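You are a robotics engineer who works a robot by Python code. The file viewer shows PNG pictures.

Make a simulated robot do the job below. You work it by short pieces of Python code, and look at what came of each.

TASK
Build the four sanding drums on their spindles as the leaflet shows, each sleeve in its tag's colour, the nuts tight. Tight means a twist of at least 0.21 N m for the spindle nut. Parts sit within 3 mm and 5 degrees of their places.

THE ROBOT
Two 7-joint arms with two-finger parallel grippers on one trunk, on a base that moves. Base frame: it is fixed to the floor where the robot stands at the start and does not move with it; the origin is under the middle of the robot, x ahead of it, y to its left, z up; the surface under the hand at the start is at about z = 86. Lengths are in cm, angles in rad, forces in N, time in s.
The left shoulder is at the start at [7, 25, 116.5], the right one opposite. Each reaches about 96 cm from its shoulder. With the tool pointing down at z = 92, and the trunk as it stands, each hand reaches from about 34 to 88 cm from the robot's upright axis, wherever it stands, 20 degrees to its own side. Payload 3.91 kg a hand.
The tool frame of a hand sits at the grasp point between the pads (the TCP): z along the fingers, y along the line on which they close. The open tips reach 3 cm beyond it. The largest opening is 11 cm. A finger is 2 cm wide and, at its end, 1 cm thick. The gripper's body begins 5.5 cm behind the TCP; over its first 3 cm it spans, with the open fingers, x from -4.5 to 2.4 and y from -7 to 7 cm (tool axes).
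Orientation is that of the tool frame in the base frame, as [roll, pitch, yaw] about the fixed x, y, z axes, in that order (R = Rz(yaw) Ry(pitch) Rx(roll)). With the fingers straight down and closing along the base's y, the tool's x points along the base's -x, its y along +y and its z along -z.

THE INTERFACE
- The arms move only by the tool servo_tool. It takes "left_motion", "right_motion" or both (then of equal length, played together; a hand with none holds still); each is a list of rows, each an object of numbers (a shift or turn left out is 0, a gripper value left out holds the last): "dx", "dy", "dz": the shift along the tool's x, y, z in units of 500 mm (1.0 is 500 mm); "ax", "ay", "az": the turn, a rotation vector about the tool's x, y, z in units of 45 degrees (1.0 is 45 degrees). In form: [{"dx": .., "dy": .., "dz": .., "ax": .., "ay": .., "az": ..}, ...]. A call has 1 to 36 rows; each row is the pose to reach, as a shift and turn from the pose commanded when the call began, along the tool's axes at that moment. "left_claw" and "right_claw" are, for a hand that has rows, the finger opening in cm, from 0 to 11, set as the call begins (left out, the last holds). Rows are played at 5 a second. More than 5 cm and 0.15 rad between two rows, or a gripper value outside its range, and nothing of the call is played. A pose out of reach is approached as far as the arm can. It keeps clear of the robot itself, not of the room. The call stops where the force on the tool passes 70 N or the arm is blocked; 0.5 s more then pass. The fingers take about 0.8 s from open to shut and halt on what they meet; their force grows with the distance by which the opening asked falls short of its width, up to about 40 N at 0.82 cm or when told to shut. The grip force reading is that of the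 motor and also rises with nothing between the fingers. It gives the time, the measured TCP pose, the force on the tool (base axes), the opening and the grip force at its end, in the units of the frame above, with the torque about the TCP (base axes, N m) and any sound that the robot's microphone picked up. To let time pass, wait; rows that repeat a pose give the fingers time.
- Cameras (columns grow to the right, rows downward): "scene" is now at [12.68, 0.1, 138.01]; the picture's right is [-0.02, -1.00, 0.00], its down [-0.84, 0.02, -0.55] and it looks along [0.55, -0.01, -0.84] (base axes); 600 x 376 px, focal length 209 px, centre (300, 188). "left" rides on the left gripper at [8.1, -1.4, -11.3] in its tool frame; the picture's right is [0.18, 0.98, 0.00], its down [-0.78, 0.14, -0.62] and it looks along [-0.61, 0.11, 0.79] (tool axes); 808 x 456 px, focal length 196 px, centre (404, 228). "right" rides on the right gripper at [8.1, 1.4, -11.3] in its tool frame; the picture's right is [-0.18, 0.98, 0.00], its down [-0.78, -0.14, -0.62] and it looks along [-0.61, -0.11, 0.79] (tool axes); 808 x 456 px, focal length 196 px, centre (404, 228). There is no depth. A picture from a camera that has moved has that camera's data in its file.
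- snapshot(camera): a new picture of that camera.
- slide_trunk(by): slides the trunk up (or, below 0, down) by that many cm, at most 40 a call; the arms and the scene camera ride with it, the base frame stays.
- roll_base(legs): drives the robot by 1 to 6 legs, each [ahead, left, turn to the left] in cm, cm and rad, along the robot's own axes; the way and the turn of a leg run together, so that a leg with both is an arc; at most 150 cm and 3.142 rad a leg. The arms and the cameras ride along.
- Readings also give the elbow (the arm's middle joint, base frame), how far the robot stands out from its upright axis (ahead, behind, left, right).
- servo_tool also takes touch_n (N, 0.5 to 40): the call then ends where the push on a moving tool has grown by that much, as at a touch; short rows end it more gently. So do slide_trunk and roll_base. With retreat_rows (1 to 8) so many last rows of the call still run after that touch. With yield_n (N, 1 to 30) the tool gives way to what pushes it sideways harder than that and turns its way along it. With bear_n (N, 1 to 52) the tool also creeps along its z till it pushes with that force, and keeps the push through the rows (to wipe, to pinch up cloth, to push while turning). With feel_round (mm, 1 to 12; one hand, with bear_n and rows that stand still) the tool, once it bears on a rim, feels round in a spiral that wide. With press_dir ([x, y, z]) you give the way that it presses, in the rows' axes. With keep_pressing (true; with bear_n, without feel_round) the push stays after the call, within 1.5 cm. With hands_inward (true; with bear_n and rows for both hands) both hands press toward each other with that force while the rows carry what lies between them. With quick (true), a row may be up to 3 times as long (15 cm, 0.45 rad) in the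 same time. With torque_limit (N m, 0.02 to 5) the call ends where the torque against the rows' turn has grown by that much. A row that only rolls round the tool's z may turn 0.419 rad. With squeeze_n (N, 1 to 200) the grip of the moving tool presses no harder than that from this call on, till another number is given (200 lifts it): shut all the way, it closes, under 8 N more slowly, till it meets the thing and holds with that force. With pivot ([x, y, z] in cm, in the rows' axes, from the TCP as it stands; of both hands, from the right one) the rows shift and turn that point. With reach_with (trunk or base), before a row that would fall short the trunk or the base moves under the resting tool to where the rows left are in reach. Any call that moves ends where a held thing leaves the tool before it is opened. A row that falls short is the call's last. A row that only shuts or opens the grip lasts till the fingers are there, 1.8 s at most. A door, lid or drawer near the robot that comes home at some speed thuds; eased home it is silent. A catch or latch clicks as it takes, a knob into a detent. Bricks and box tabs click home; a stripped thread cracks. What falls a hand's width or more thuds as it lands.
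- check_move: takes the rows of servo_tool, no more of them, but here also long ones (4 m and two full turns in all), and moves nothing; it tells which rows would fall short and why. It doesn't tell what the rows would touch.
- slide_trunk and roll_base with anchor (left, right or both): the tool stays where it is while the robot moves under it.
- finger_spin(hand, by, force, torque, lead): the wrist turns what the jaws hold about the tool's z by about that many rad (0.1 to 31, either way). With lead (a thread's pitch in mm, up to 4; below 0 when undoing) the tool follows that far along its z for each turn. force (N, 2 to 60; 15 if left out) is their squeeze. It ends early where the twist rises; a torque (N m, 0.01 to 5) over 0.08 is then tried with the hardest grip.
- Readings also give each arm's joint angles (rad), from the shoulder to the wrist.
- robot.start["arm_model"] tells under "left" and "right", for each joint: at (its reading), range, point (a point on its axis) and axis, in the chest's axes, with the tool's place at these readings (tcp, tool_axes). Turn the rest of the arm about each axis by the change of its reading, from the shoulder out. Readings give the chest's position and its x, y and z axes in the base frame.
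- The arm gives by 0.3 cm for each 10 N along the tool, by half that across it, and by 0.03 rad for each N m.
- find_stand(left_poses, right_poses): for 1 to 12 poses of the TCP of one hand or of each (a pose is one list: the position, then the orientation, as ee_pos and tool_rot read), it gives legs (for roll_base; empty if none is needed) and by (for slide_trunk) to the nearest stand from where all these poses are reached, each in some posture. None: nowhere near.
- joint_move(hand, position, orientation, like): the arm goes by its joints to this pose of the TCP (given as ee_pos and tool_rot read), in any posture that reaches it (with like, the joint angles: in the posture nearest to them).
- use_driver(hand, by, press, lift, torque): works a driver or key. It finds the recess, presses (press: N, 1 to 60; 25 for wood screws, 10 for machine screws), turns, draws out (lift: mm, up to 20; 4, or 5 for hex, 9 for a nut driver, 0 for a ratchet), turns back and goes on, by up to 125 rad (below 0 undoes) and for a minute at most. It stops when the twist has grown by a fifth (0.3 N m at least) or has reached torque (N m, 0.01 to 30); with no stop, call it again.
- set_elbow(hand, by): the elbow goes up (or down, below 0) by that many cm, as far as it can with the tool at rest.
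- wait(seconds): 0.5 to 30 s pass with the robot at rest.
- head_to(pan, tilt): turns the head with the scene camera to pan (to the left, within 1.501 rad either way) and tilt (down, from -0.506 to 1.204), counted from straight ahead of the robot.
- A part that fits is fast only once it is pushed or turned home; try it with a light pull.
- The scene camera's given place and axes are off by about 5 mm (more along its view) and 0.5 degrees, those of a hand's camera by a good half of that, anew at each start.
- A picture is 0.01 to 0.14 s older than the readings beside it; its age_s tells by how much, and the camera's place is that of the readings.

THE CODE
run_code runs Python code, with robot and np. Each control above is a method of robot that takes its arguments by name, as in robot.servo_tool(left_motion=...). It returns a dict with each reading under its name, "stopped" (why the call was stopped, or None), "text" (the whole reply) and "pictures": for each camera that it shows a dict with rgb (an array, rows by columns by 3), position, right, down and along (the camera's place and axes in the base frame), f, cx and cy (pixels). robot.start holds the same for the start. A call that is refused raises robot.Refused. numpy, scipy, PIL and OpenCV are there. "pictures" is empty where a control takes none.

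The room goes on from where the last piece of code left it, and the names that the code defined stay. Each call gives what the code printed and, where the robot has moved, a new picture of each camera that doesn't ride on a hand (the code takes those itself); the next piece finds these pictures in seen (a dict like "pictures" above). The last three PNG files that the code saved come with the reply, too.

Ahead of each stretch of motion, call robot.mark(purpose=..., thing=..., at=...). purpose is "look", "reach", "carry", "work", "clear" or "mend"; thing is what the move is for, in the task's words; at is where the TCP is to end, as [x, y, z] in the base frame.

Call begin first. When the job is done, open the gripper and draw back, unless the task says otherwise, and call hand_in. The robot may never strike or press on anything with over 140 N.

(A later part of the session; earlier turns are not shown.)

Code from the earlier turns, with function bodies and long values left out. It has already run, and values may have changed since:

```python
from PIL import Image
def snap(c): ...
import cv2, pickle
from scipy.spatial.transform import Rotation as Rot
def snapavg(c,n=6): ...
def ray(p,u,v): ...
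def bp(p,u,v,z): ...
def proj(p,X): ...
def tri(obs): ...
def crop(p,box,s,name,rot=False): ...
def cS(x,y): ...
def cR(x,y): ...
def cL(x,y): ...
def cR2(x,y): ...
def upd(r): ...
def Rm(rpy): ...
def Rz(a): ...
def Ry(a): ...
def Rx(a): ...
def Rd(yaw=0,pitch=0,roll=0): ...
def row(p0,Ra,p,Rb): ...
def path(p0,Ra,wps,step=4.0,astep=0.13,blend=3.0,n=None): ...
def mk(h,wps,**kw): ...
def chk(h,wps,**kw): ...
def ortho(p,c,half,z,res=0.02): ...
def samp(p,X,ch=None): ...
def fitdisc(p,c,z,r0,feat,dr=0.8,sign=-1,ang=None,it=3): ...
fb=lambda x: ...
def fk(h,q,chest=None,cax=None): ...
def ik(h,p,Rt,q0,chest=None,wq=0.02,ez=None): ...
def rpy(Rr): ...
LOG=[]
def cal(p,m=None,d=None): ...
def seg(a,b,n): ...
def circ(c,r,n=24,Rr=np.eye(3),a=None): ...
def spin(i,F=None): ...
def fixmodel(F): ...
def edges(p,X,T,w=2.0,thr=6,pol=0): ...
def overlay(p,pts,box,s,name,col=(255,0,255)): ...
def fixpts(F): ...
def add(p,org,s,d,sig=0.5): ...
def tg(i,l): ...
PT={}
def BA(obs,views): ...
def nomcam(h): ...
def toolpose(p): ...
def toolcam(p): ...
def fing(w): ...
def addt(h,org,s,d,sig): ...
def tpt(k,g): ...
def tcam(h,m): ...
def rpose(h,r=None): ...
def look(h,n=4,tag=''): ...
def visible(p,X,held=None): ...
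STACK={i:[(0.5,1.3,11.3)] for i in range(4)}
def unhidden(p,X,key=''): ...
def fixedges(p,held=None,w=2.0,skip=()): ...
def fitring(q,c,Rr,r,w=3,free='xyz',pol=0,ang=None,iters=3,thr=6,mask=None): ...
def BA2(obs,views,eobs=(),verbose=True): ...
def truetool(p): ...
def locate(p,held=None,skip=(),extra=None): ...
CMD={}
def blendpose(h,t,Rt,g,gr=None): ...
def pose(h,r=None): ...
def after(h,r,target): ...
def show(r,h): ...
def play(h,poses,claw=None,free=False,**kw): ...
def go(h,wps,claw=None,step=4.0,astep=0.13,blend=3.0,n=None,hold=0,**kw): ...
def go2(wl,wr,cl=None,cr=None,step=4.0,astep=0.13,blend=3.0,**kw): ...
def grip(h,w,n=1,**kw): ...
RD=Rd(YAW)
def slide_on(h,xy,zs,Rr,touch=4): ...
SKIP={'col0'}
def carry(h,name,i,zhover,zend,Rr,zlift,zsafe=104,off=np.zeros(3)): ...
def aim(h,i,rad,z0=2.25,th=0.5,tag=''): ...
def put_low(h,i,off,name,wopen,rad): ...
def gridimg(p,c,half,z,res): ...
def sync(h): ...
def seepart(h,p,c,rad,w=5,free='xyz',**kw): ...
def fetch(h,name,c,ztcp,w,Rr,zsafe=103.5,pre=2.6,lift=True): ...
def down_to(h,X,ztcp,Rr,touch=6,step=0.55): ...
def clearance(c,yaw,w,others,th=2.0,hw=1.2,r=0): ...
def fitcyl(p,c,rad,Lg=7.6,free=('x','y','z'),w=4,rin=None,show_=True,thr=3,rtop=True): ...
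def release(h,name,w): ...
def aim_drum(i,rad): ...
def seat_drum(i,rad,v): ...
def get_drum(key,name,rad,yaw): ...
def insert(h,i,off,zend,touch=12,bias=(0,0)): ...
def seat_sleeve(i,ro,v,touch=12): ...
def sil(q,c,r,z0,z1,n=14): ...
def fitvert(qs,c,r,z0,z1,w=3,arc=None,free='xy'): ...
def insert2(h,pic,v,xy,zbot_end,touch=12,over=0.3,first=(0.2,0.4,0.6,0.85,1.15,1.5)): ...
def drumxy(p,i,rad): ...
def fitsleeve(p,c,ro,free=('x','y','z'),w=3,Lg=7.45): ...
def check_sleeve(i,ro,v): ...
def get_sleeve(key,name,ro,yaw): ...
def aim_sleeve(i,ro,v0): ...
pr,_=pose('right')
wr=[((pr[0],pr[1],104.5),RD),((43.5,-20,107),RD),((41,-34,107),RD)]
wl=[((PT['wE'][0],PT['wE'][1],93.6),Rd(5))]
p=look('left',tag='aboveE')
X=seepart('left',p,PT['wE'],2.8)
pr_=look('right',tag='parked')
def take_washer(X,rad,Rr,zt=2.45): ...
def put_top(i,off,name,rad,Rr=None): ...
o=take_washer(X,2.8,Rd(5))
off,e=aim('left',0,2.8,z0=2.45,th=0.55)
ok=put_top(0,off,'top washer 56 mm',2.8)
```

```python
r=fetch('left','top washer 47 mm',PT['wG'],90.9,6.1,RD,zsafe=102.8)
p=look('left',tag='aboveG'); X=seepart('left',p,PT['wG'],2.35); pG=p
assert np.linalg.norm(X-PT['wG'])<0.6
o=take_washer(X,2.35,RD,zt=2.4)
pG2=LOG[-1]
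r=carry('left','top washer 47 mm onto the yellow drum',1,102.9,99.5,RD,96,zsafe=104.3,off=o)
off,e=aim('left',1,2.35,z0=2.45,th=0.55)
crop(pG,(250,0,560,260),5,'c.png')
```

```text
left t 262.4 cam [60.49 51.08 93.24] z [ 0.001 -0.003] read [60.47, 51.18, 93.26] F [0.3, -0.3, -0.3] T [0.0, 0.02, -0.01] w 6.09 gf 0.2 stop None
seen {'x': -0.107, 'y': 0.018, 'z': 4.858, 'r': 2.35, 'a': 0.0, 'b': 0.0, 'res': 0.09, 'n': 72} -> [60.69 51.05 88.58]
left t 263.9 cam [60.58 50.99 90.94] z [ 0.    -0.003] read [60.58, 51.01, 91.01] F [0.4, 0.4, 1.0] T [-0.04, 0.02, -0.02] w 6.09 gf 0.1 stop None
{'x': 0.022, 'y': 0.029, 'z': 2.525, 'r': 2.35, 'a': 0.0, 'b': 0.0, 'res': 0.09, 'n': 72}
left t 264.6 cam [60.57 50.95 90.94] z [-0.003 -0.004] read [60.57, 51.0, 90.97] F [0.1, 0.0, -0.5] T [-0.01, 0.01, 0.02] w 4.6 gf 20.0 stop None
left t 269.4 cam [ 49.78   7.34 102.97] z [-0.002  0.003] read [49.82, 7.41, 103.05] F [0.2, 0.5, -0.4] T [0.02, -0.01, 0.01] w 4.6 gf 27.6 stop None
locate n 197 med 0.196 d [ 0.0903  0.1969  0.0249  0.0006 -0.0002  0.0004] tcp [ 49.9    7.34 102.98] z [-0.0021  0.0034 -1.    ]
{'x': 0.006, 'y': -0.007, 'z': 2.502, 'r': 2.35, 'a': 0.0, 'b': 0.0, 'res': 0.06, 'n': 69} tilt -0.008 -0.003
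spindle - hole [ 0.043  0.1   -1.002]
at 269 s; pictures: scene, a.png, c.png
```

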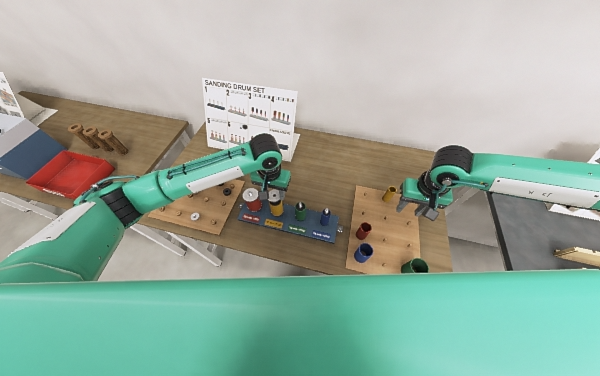

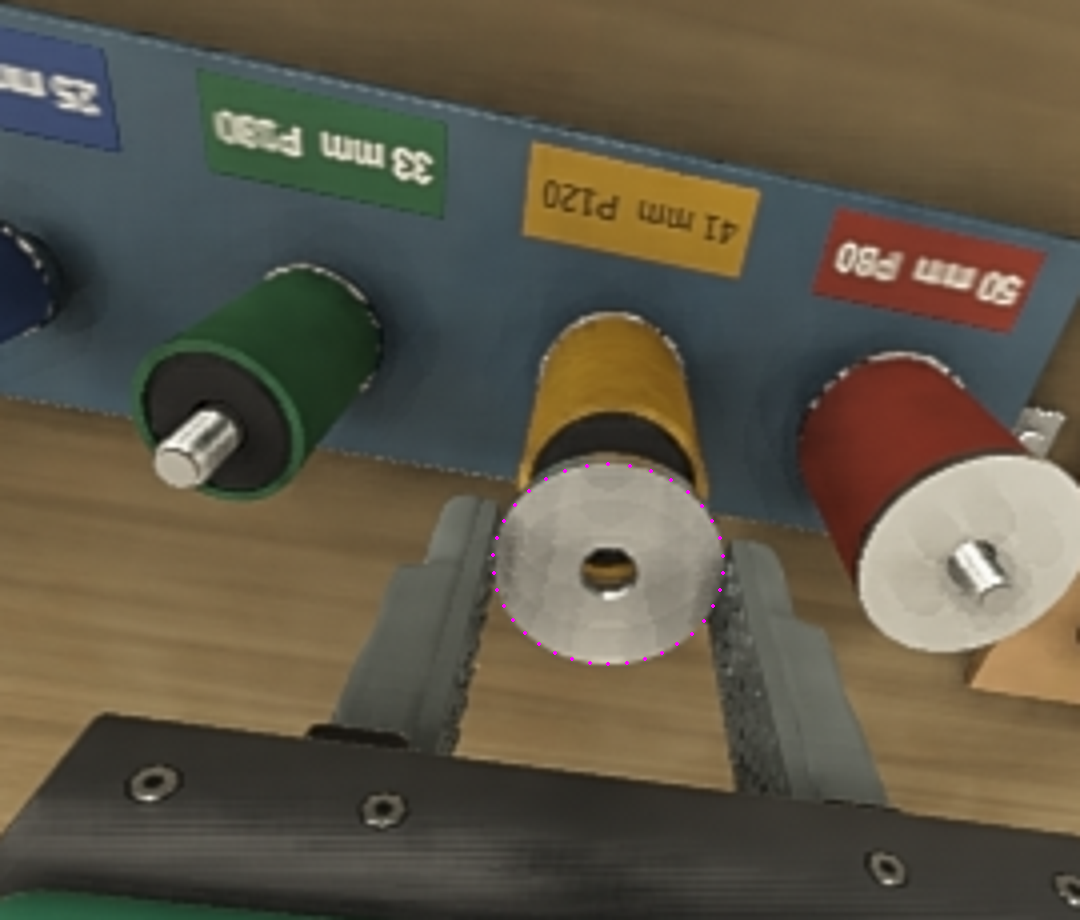

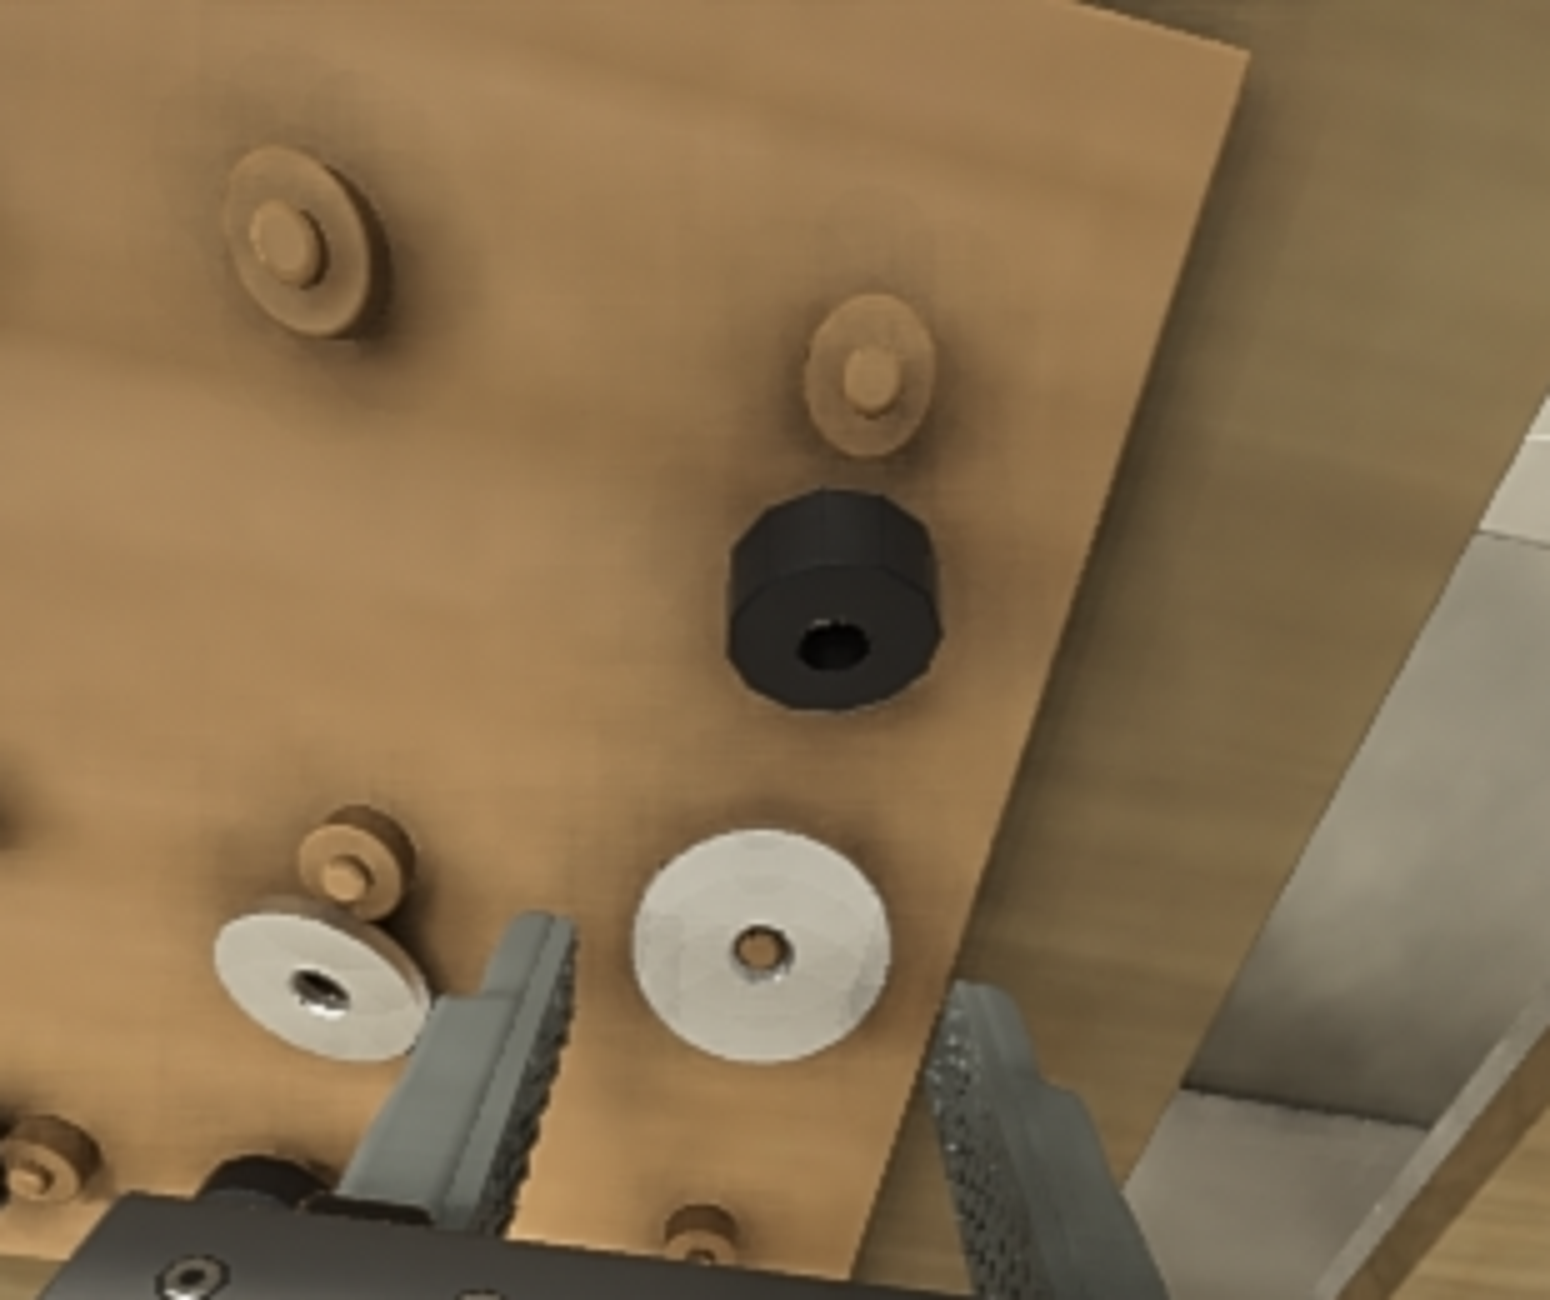

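```python
ok=put_top(1,off,'top washer 47 mm',2.35); print(ok)
def bytag(t): return [x for x in LOG if x['tag']==t][-1]
vs=[bytag(t) for t in ('aboveG','atH','aboveH','atH2','aboveE','hoverC')]
Q0=Rot.from_rotvec(np.array([0.5,0.87,0])*0.3).as_matrix()
for pp in vs:
    q=cal(pp,d=pp.get('d'))
    try:
        vv=fitring(q,(60.85,42.3,88.05),Q0,1.95,free='xyzab',w=4,iters=4,mask=lambda X:visible(pp,X))
        n=Rot.from_rotvec([vv['a'],vv['b'],0]).as_matrix()@Q0[:,2]
        print(pp['tag'],vv,'n',n.round(3),'tilt',np.degrees(np.arccos(n[2])).round(1),'az',np.degrees(np.arctan2(n[1],n[0])).round(1))
    except Exception as ex: print(pp['tag'],ex)
```

```text
left t 272.2 cam [49.82  7.45 99.76] z [-0.003 -0.001] read [49.85, 7.47, 99.79] F [-2.7, -3.0, -0.6] T [-0.09, 0.02, -0.03] w 4.6 gf 27.1 stop stopped in row 12 (left hand): the force on the tool changed by as much as was asked; the commanded pose now lies on the row's line, as far along as the tool got
    ["stopped in row 12 (left hand): the force on the tool changed by as much as was asked; the commanded pose now lies on the row's line, as far along as the tool got"]
locate n 190 med 0.124 d [ 0.0606  0.1232  0.0508 -0.0019  0.0006 -0.0009] tcp [49.95  7.49 99.79] z [-0.0019 -0.0013 -1.    ]
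{'x': 0.009, 'y': -0.008, 'z': 2.503, 'r': 2.35, 'a': -0.005, 'b': -0.005, 'res': 0.09, 'n': 70} [49.93  7.48 97.29] [49.93  7.44 87.29]
left t 273.0 cam [50.01  7.73 99.91] z [ 0.004 -0.   ] read [49.95, 7.73, 99.92] F [-0.3, 0.4, 0.3] T [0.0, -0.01, 0.0] w 5.81 gf 0.0 stop None
locate n 196 med 0.18400000000000002 d [-0.0386 -0.0345 -0.0156 -0.0007  0.0002  0.0004] tcp [50.04  7.71 99.89] z [ 0.0051 -0.0004 -1.    ]
seated {'x': 49.915, 'y': 7.476, 'z': 97.14, 'r': 2.35, 'a': 0.002, 'b': -0.002, 'res': 0.1, 'n': 72}
True
aboveG {'x': 60.854, 'y': 42.347, 'z': 87.964, 'r': 1.95, 'a': -0.002, 'b': -0.025, 'res': 0.05, 'n': 44} n [ 0.233 -0.146  0.961] tilt 16.0 az -32.0
atH {'x': 60.909, 'y': 42.37, 'z': 87.863, 'r': 1.95, 'a': -0.002, 'b': -0.027, 'res': 0.08, 'n': 72} n [ 0.231 -0.146  0.962] tilt 15.9 az -32.2
aboveH {'x': 60.948, 'y': 42.49, 'z': 87.788, 'r': 1.95, 'a': -0.003, 'b': -0.047, 'res': 0.09, 'n': 72} n [ 0.212 -0.145  0.966] tilt 14.9 az -34.4
atH2 {'x': 60.896, 'y': 42.476, 'z': 87.819, 'r': 1.95, 'a': 0.005, 'b': -0.023, 'res': 0.07, 'n': 72} n [ 0.235 -0.153  0.96 ] tilt 16.3 az -33.0
aboveE {'x': 63.02, 'y': 43.43, 'z': 85.013, 'r': 1.95, 'a': 0.071, 'b': -0.122, 'res': 0.02, 'n': 33} n [ 0.14  -0.216  0.966] tilt 14.9 az -57.1
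hoverC {'x': 60.715, 'y': 42.43, 'z': 88.132, 'r': 1.95, 'a': 0.001, 'b': -0.023, 'res': 0.01, 'n': 51} n [ 0.235 -0.149  0.961] tilt 16.1 az -32.3
at 273 s; pictures: scene, b.png
```

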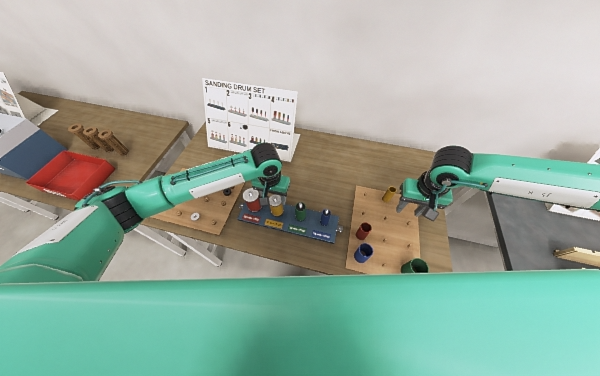

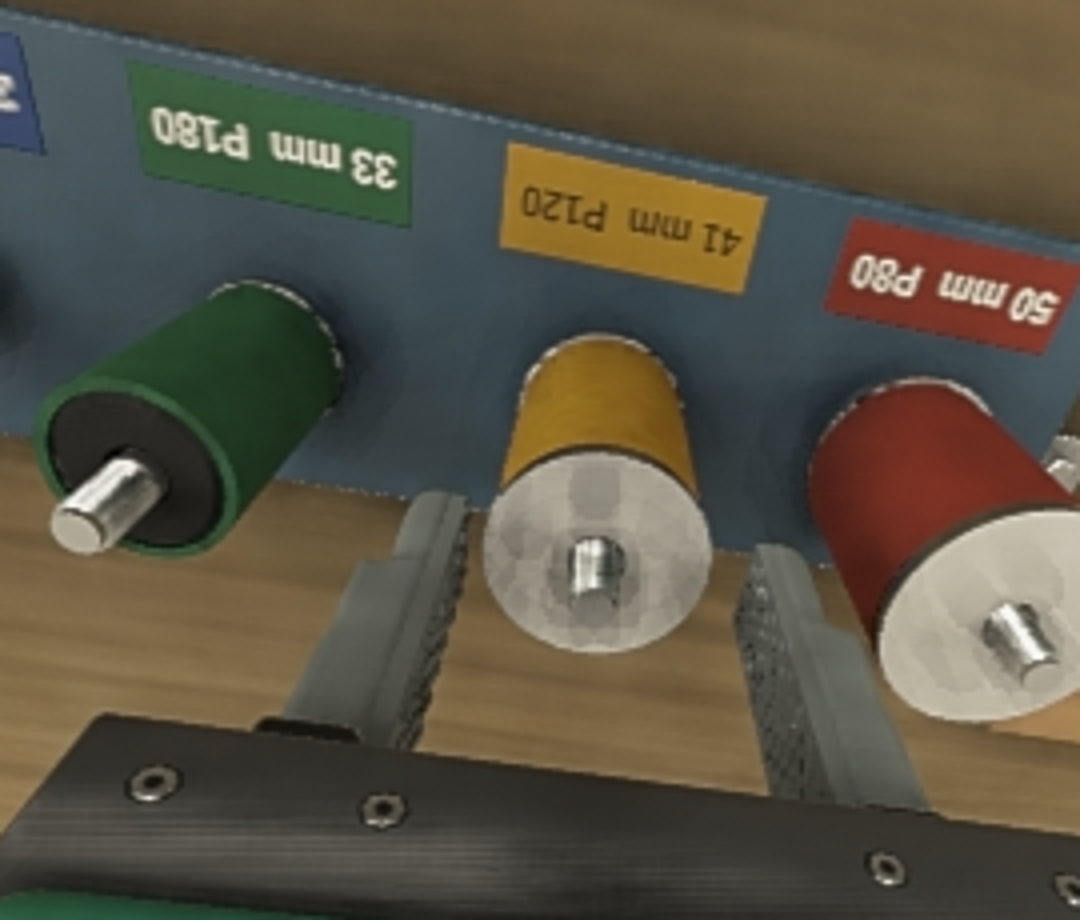

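```python
RF=Rd(-32.3,-16); nF=-RF[:,2]; cF=np.array([60.88,42.4,87.92])
g=cF+nF*2.42; pre=g+nF*2.6
robot.mark(purpose='reach',thing='top washer 39 mm (leaning on its peg)',at=[float(a) for a in g])
p0,Ra=pose('left')
r=go('left',[((p0[0],p0[1],103.6),RD),((55.5,23,103.6),Rd(-23,-7)),(pre+nF*4,RF),(pre,RF)],claw=5.4,step=3.2,blend=1.5)
p=look('left',tag='aboveF'); tc=toolcam(p)
v=fitring(tc,(0,0,5.0),np.eye(3),1.95,free='xyzab',w=6,iters=4); print(v)
overlay(tc,[circ((v['x'],v['y'],v['z']),1.95,36)[0]],(290,100,520,290),4,'a.png')
```

```text
left t 277.1 cam [62.02 41.67 92.76] z [-0.233  0.145] read [62.06, 41.68, 92.78] F [-0.7, 0.5, 0.9] T [-0.03, -0.03, -0.04] w 5.37 gf 0.1 stop None
{'x': 0.064, 'y': -0.095, 'z': 4.92, 'r': 1.95, 'a': -0.003, 'b': 0.005, 'res': 0.09, 'n': 72}
at 277 s; pictures: scene, a.png
```

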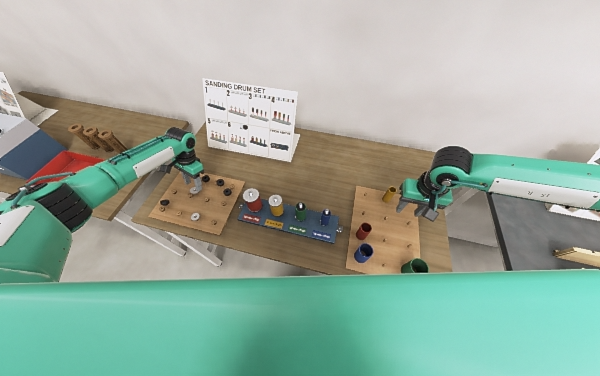

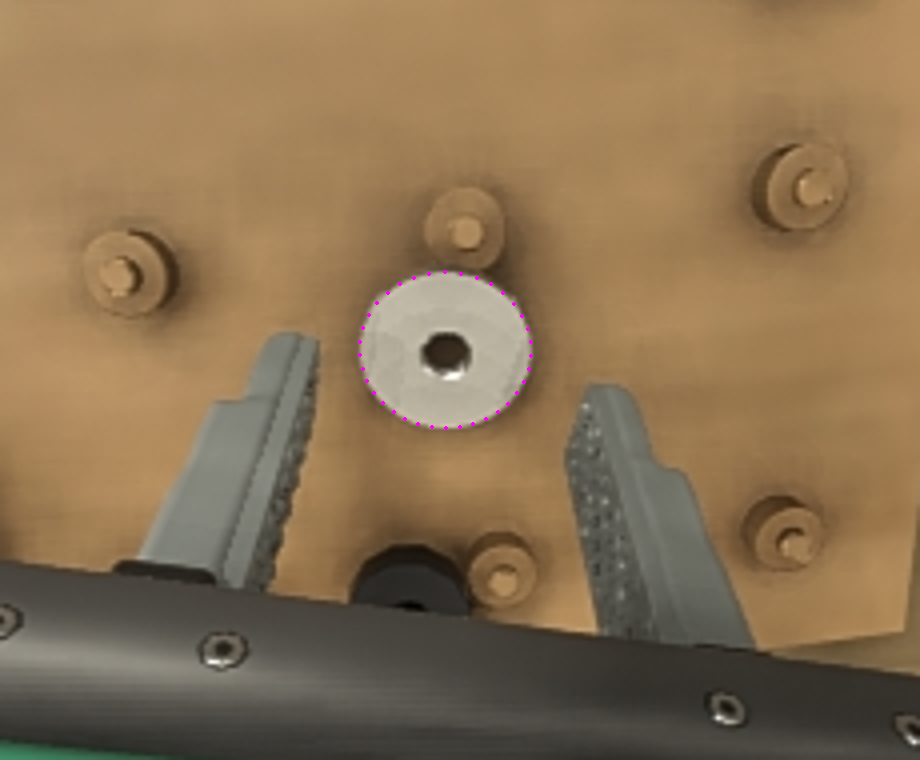

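```python
p0,Ra=pose('left'); g=p0+Ra@np.array([0.05,-0.08,2.52])
r=go('left',[(g,Ra)],step=0.55,touch_n=5); assert r['stopped'] is None
p=look('left',tag='atF'); v=fitring(toolcam(p),(0,0,2.4),np.eye(3),1.95,free='xyzab',w=5); print(v)
assert abs(v['x'])<0.35 and abs(v['y'])<0.3 and 2.1<v['z']<2.68 and abs(v['b'])<0.05
p0,Ra=pose('left'); r=play('left',[(p0+Ra@np.array([0,v['y']*0.8,max(0,v['z']-2.45)]),Ra)],0)
p=look('left',tag='F gripped'); v=fitring(toolcam(p),(v['x'],0,2.4),np.eye(3),1.95,free='xyzab',w=5,iters=4); print(v); crop(p,(290,100,520,290),4,'b.png')
assert abs(r['left_grip_width']-3.9)<0.35 and abs(v['b'])<0.08
r=carry('left','top washer 39 mm onto the green drum',2,102.9,99.5,RD,96,zsafe=104.3,off=np.array([v['x'],0,0]))
off,e=aim('left',2,1.95,z0=2.45,th=0.55)
```

```text
left t 278.9 cam [61.44 42.02 90.28] z [-0.232  0.145] read [61.48, 42.04, 90.29] F [0.2, 0.1, 0.7] T [-0.02, 0.01, 0.0] w 5.37 gf 0.1 stop None
{'x': 0.094, 'y': -0.009, 'z': 2.428, 'r': 1.95, 'a': -0.007, 'b': 0.011, 'res': 0.08, 'n': 72}
left t 280.3 cam [61.4  42.07 90.22] z [-0.23   0.145] read [61.37, 42.06, 90.2] F [-0.1, -0.6, -0.1] T [-0.01, -0.01, 0.0] w 3.69 gf 27.3 stop None
{'x': 0.003, 'y': 0.003, 'z': 2.469, 'r': 1.95, 'a': 0.004, 'b': -0.016, 'res': 0.1, 'n': 70}
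left t 285.2 cam [ 47.37  -1.46 102.93] z [ 0.001 -0.003] read [47.37, -1.4, 102.94] F [-0.7, 0.3, 0.6] T [-0.03, 0.02, 0.01] w 3.69 gf 27.5 stop None
locate n 195 med 0.18000000000000002 d [ 0.0904  0.0687 -0.0399 -0.0023  0.0014  0.0007] tcp [ 47.44  -1.42 103.  ] z [ 0.0034 -0.0018 -1.    ]
{'x': 0.03, 'y': -0.002, 'z': 2.417, 'r': 1.95, 'a': 0.0, 'b': 0.0, 'res': 0.06, 'n': 70} tilt 0.001 -0.016
spindle - hole [ 0.023  0.009 -1.108]
at 285 s; pictures: scene, b.png, a.png
```

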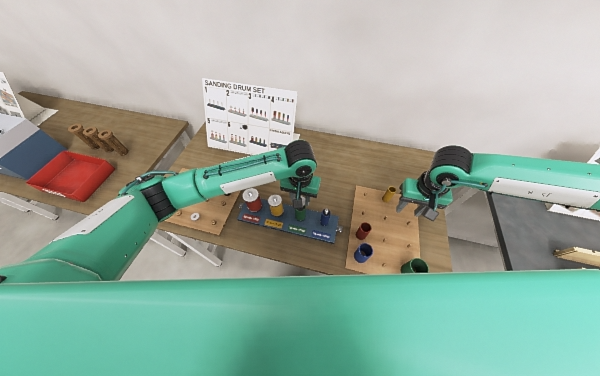

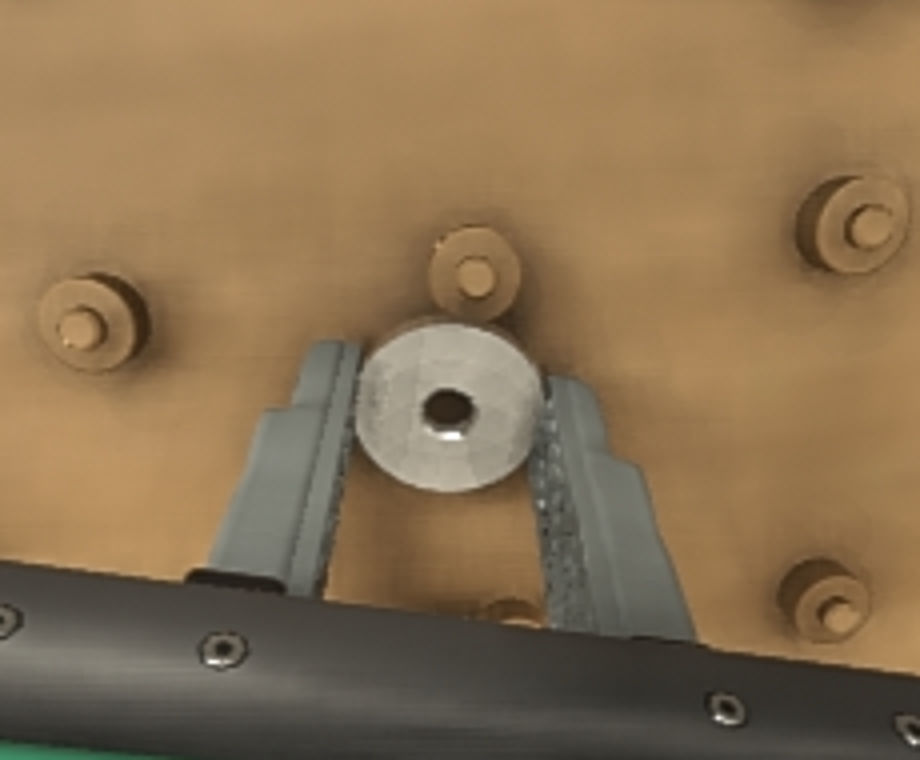

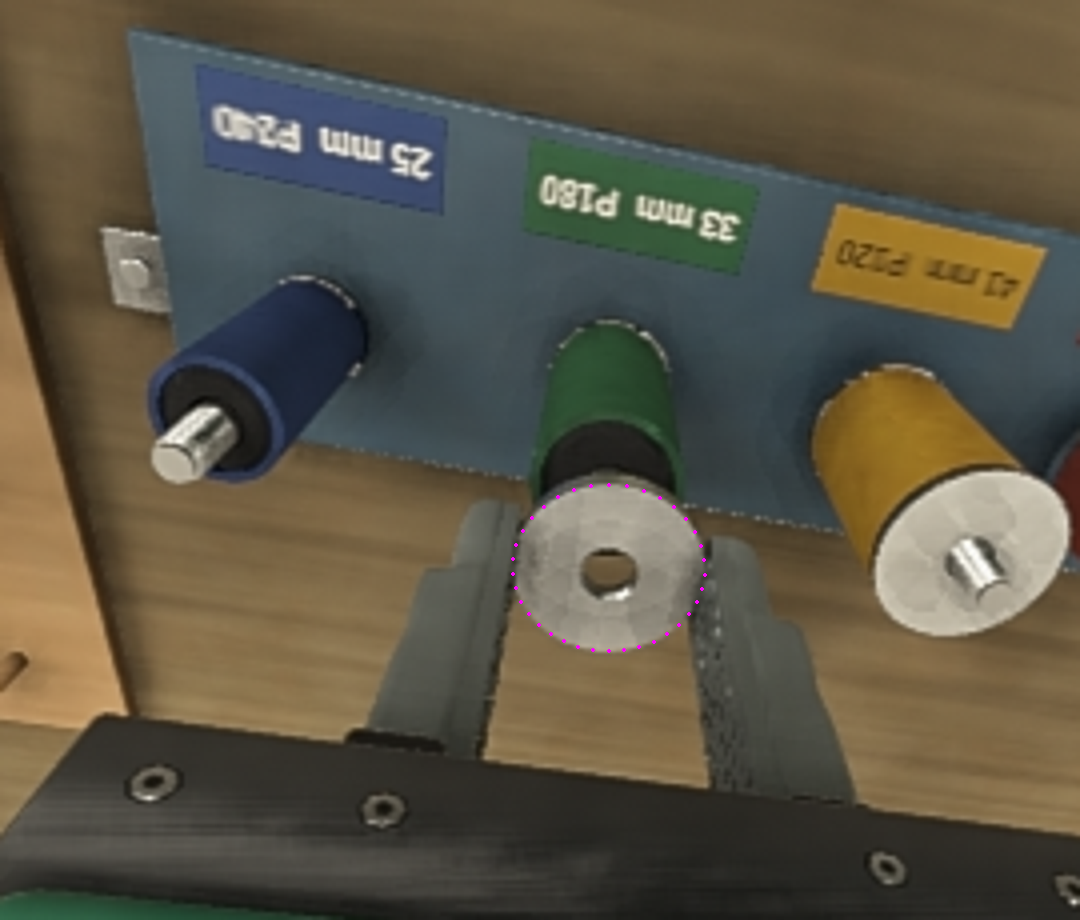

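```python
ok=put_top(2,off,'top washer 39 mm',1.95); print(ok); assert ok
r=fetch('left','top washer 31 mm',PT['wB'],90.9,4.6,RD,zsafe=103.0)
p=look('left',tag='aboveB'); X=seepart('left',p,PT['wB'],1.55)
assert np.linalg.norm(X-PT['wB'])<0.6
o=take_washer(X,1.55,RD,zt=2.4)
r=carry('left','top washer 31 mm onto the blue drum',3,102.9,99.5,RD,96,zsafe=104.3,off=o)
off,e=aim('left',3,1.55,z0=2.45,th=0.55)
```

```text
left t 288.2 cam [47.41 -1.43 99.59] z [-0.001  0.   ] read [47.41, -1.4, 99.54] F [-0.3, 0.7, -0.1] T [-0.01, 0.01, -0.01] w 3.69 gf 27.4 stop stopped in row 12 (left hand): the force on the tool changed by as much as was asked; the commanded pose now lies on the row's line, as far along as the tool got
    ["stopped in row 12 (left hand): the force on the tool changed by as much as was asked; the commanded pose now lies on the row's line, as far along as the tool got"]
locate n 196 med 0.11599999999999999 d [-0.0024  0.0355  0.0885 -0.0011  0.0007 -0.0001] tcp [47.5  -1.45 99.6 ] z [-0.0002  0.0007 -1.    ]
{'x': 0.015, 'y': 0.002, 'z': 2.451, 'r': 1.95, 'a': 0.004, 'b': -0.008, 'res': 0.1, 'n': 70} [47.48 -1.45 97.15] [47.45 -1.41 87.29]
left t 288.7 cam [47.53 -1.49 99.56] z [-0.002  0.002] read [47.48, -1.44, 99.61] F [0.6, -0.4, 0.2] T [0.0, -0.01, 0.01] w 4.99 gf 0.0 stop None
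locate n 193 med 0.11599999999999999 d [ 0.0535  0.066  -0.0521 -0.0009  0.0013 -0.0005] tcp [47.63 -1.47 99.61] z [-0.0014  0.0027 -1.    ]
seated {'x': 47.439, 'y': -1.449, 'z': 97.153, 'r': 1.95, 'a': 0.002, 'b': 0.001, 'res': 0.09, 'n': 72}
True
left t 293.1 cam [48.36 38.84 93.43] z [-0.002  0.002] read [48.38, 38.88, 93.38] F [-0.6, 0.2, -0.4] T [0.0, 0.01, 0.01] w 4.62 gf 0.0 stop None
seen {'x': 0.03, 'y': 0.024, 'z': 4.94, 'r': 1.55, 'a': 0.0, 'b': 0.0, 'res': 0.09, 'n': 72} -> [48.42 38.96 88.54]
left t 294.9 cam [48.46 38.93 91.03] z [-0.002  0.   ] read [48.43, 38.99, 91.09] F [-0.5, -0.7, 0.7] T [0.01, -0.03, 0.0] w 4.62 gf 0.0 stop None
{'x': 0.029, 'y': 0.014, 'z': 2.5, 'r': 1.55, 'a': 0.0, 'b': 0.0, 'res': 0.1, 'n': 72}
left t 296.0 cam [48.37 39.   91.05] z [0.    0.001] read [48.4, 39.02, 91.14] F [0.5, 0.7, 0.2] T [-0.02, 0.04, -0.01] w 2.98 gf 27.9 stop None
left t 301.2 cam [ 45.05 -10.09 102.93] z [0.001 0.003] read [45.05, -10.06, 102.94] F [-0.2, 0.6, -0.8] T [0.01, 0.0, 0.0] w 2.98 gf 27.7 stop None
locate n 194 med 0.12 d [-0.0396  0.0592  0.0538 -0.0012  0.0001  0.0011] tcp [ 45.15 -10.17 102.92] z [ 0.0019  0.0033 -1.    ]
{'x': -0.046, 'y': -0.002, 'z': 2.6, 'r': 1.55, 'a': 0.0, 'b': 0.0, 'res': 0.06, 'n': 71} tilt 0.008 -0.023
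spindle - hole [-0.23  -0.098 -0.84 ]
at 301 s; pictures: scene, b.png, a.png
```

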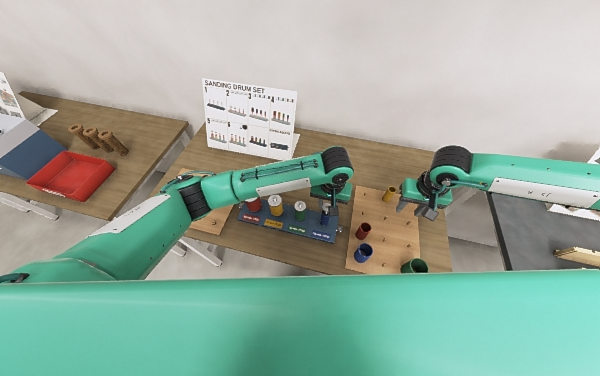

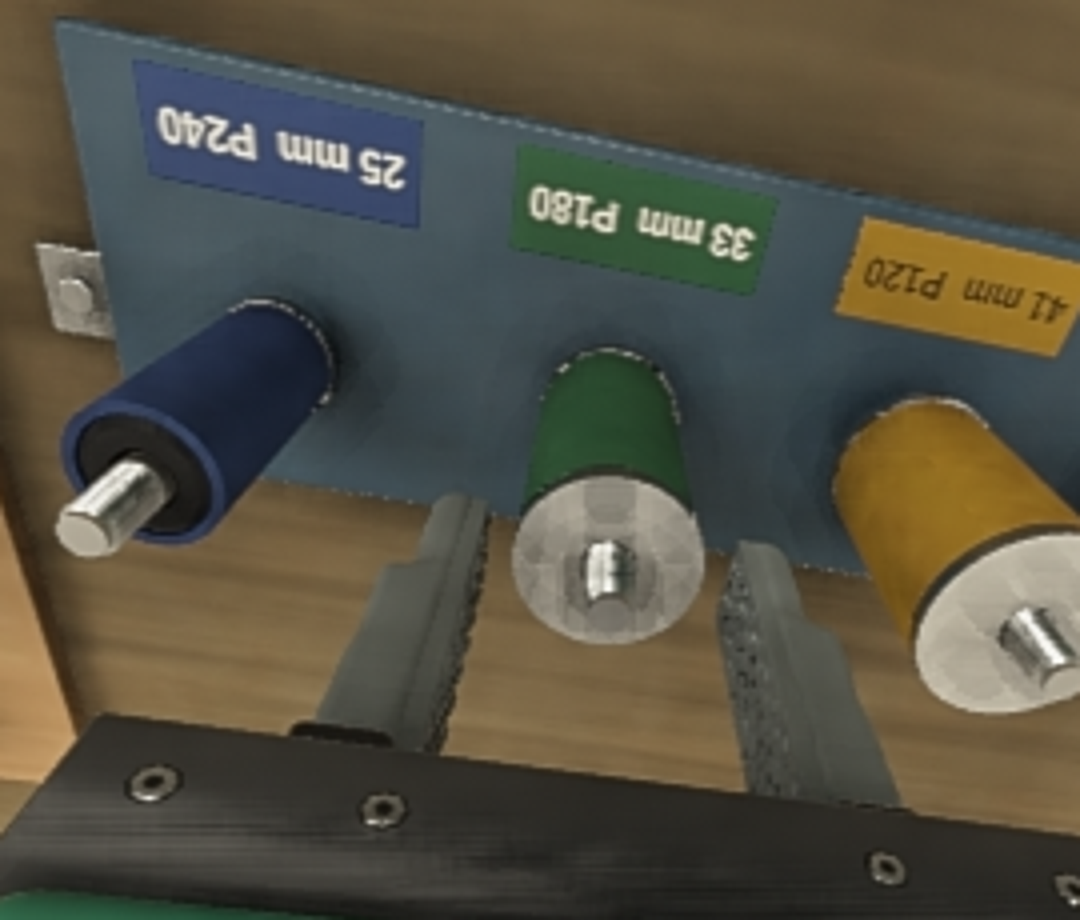

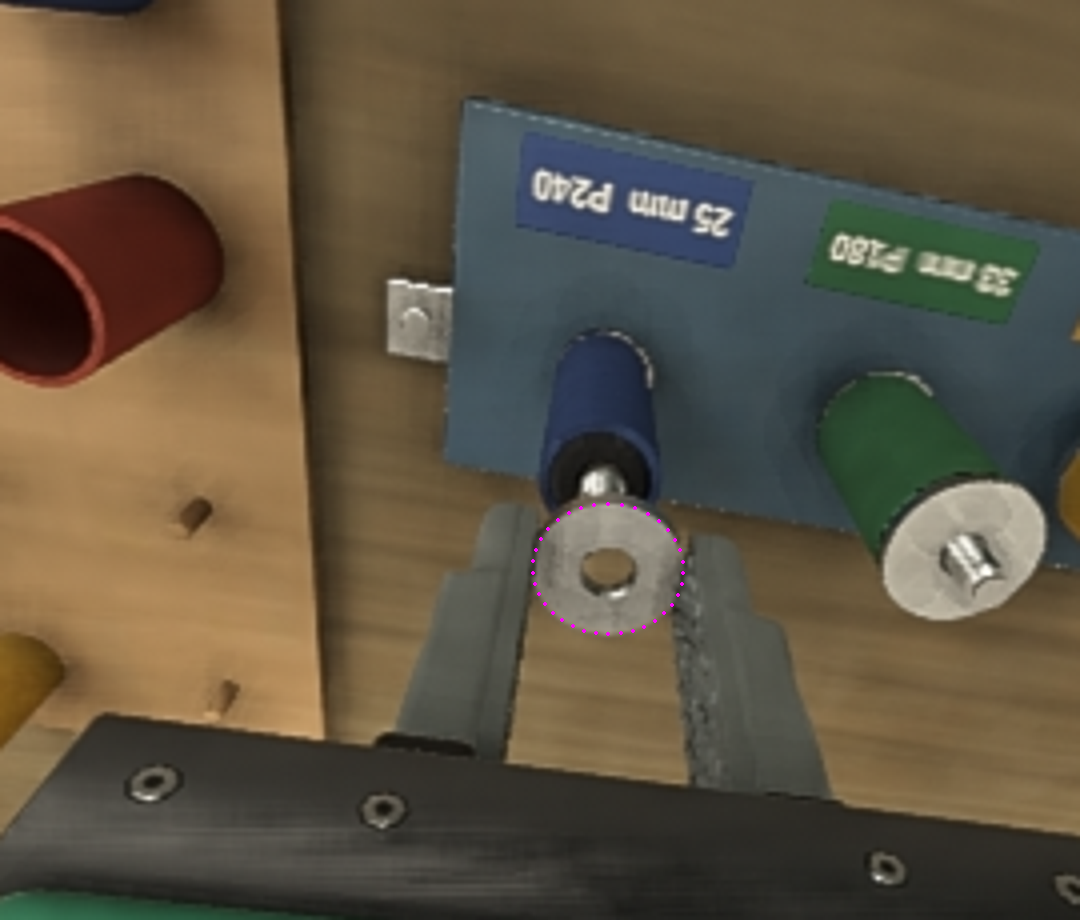

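```python
off=np.array([-0.015,0,3.1])
ok=put_top(3,off,'top washer 31 mm',1.55); print(ok)
ims=[]
for tg_,c in (('atH2',(66.6,38.9,88.6)),('aboveE',(59.4,28.5,88.6)),('aboveG',(55.2,52.3,88.3)),('aboveB',(55.2,52.3,88.3)),('atC',(55.2,52.3,88.3)),('C released',(64.3,32.2,88.6))):
    pp=bytag(tg_); u,v_=proj(cal(pp),c); u=int(u);v_=int(v_)
    a=pp['rgb'][max(0,v_-35):v_+35,u-35:u+35].astype(float); a=(np.clip(a/255,0,1)**0.55*255).astype(np.uint8)
    ims.append(cv2.resize(a,(490,490),interpolation=cv2.INTER_CUBIC)); print(tg_,u-35,v_-35)
Image.fromarray(np.vstack([np.hstack(ims[:3]),np.hstack(ims[3:])])).save('c.png')
```

```text
left t 304.5 cam [ 44.75 -10.31  99.67] z [0.001 0.002] read [44.72, -10.26, 99.63] F [0.4, 0.3, 0.4] T [0.04, -0.01, 0.0] w 2.98 gf 27.6 stop stopped in row 12 (left hand): the force on the tool changed by as much as was asked; the commanded pose now lies on the row's line, as far along as the tool got
    ["stopped in row 12 (left hand): the force on the tool changed by as much as was asked; the commanded pose now lies on the row's line, as far along as the tool got"]
locate n 197 med 0.136 d [ 0.0626  0.0606  0.0608 -0.0005 -0.0005  0.0002] tcp [ 44.88 -10.31  99.7 ] z [ 0.0019  0.0019 -1.    ]
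{'x': -0.099, 'y': 0.001, 'z': 2.707, 'r': 1.55, 'a': 0.005, 'b': -0.023, 'res': 0.14, 'n': 65} [ 44.98 -10.33  97.  ] [ 44.96 -10.27  87.29]
left t 305.2 cam [ 44.81 -10.34  99.65] z [0.001 0.003] read [44.78, -10.3, 99.61] F [0.0, 0.0, 0.6] T [0.0, 0.0, -0.01] w 4.17 gf 0.0 stop None
locate n 199 med 0.10800000000000001 d [ 0.0148  0.048   0.0155 -0.0002  0.0004  0.0007] tcp [ 44.88 -10.37  99.72] z [ 0.0016  0.0026 -1.    ]
seated {'x': 44.93, 'y': -10.324, 'z': 97.076, 'r': 1.55, 'a': -0.007, 'b': -0.013, 'res': 0.08, 'n': 66}
True
atH2 327 97
aboveE 276 161
aboveG 378 88
aboveB 494 199
atC 436 206
C released 501 227
at 305 s; pictures: scene, b.png, c.png
```

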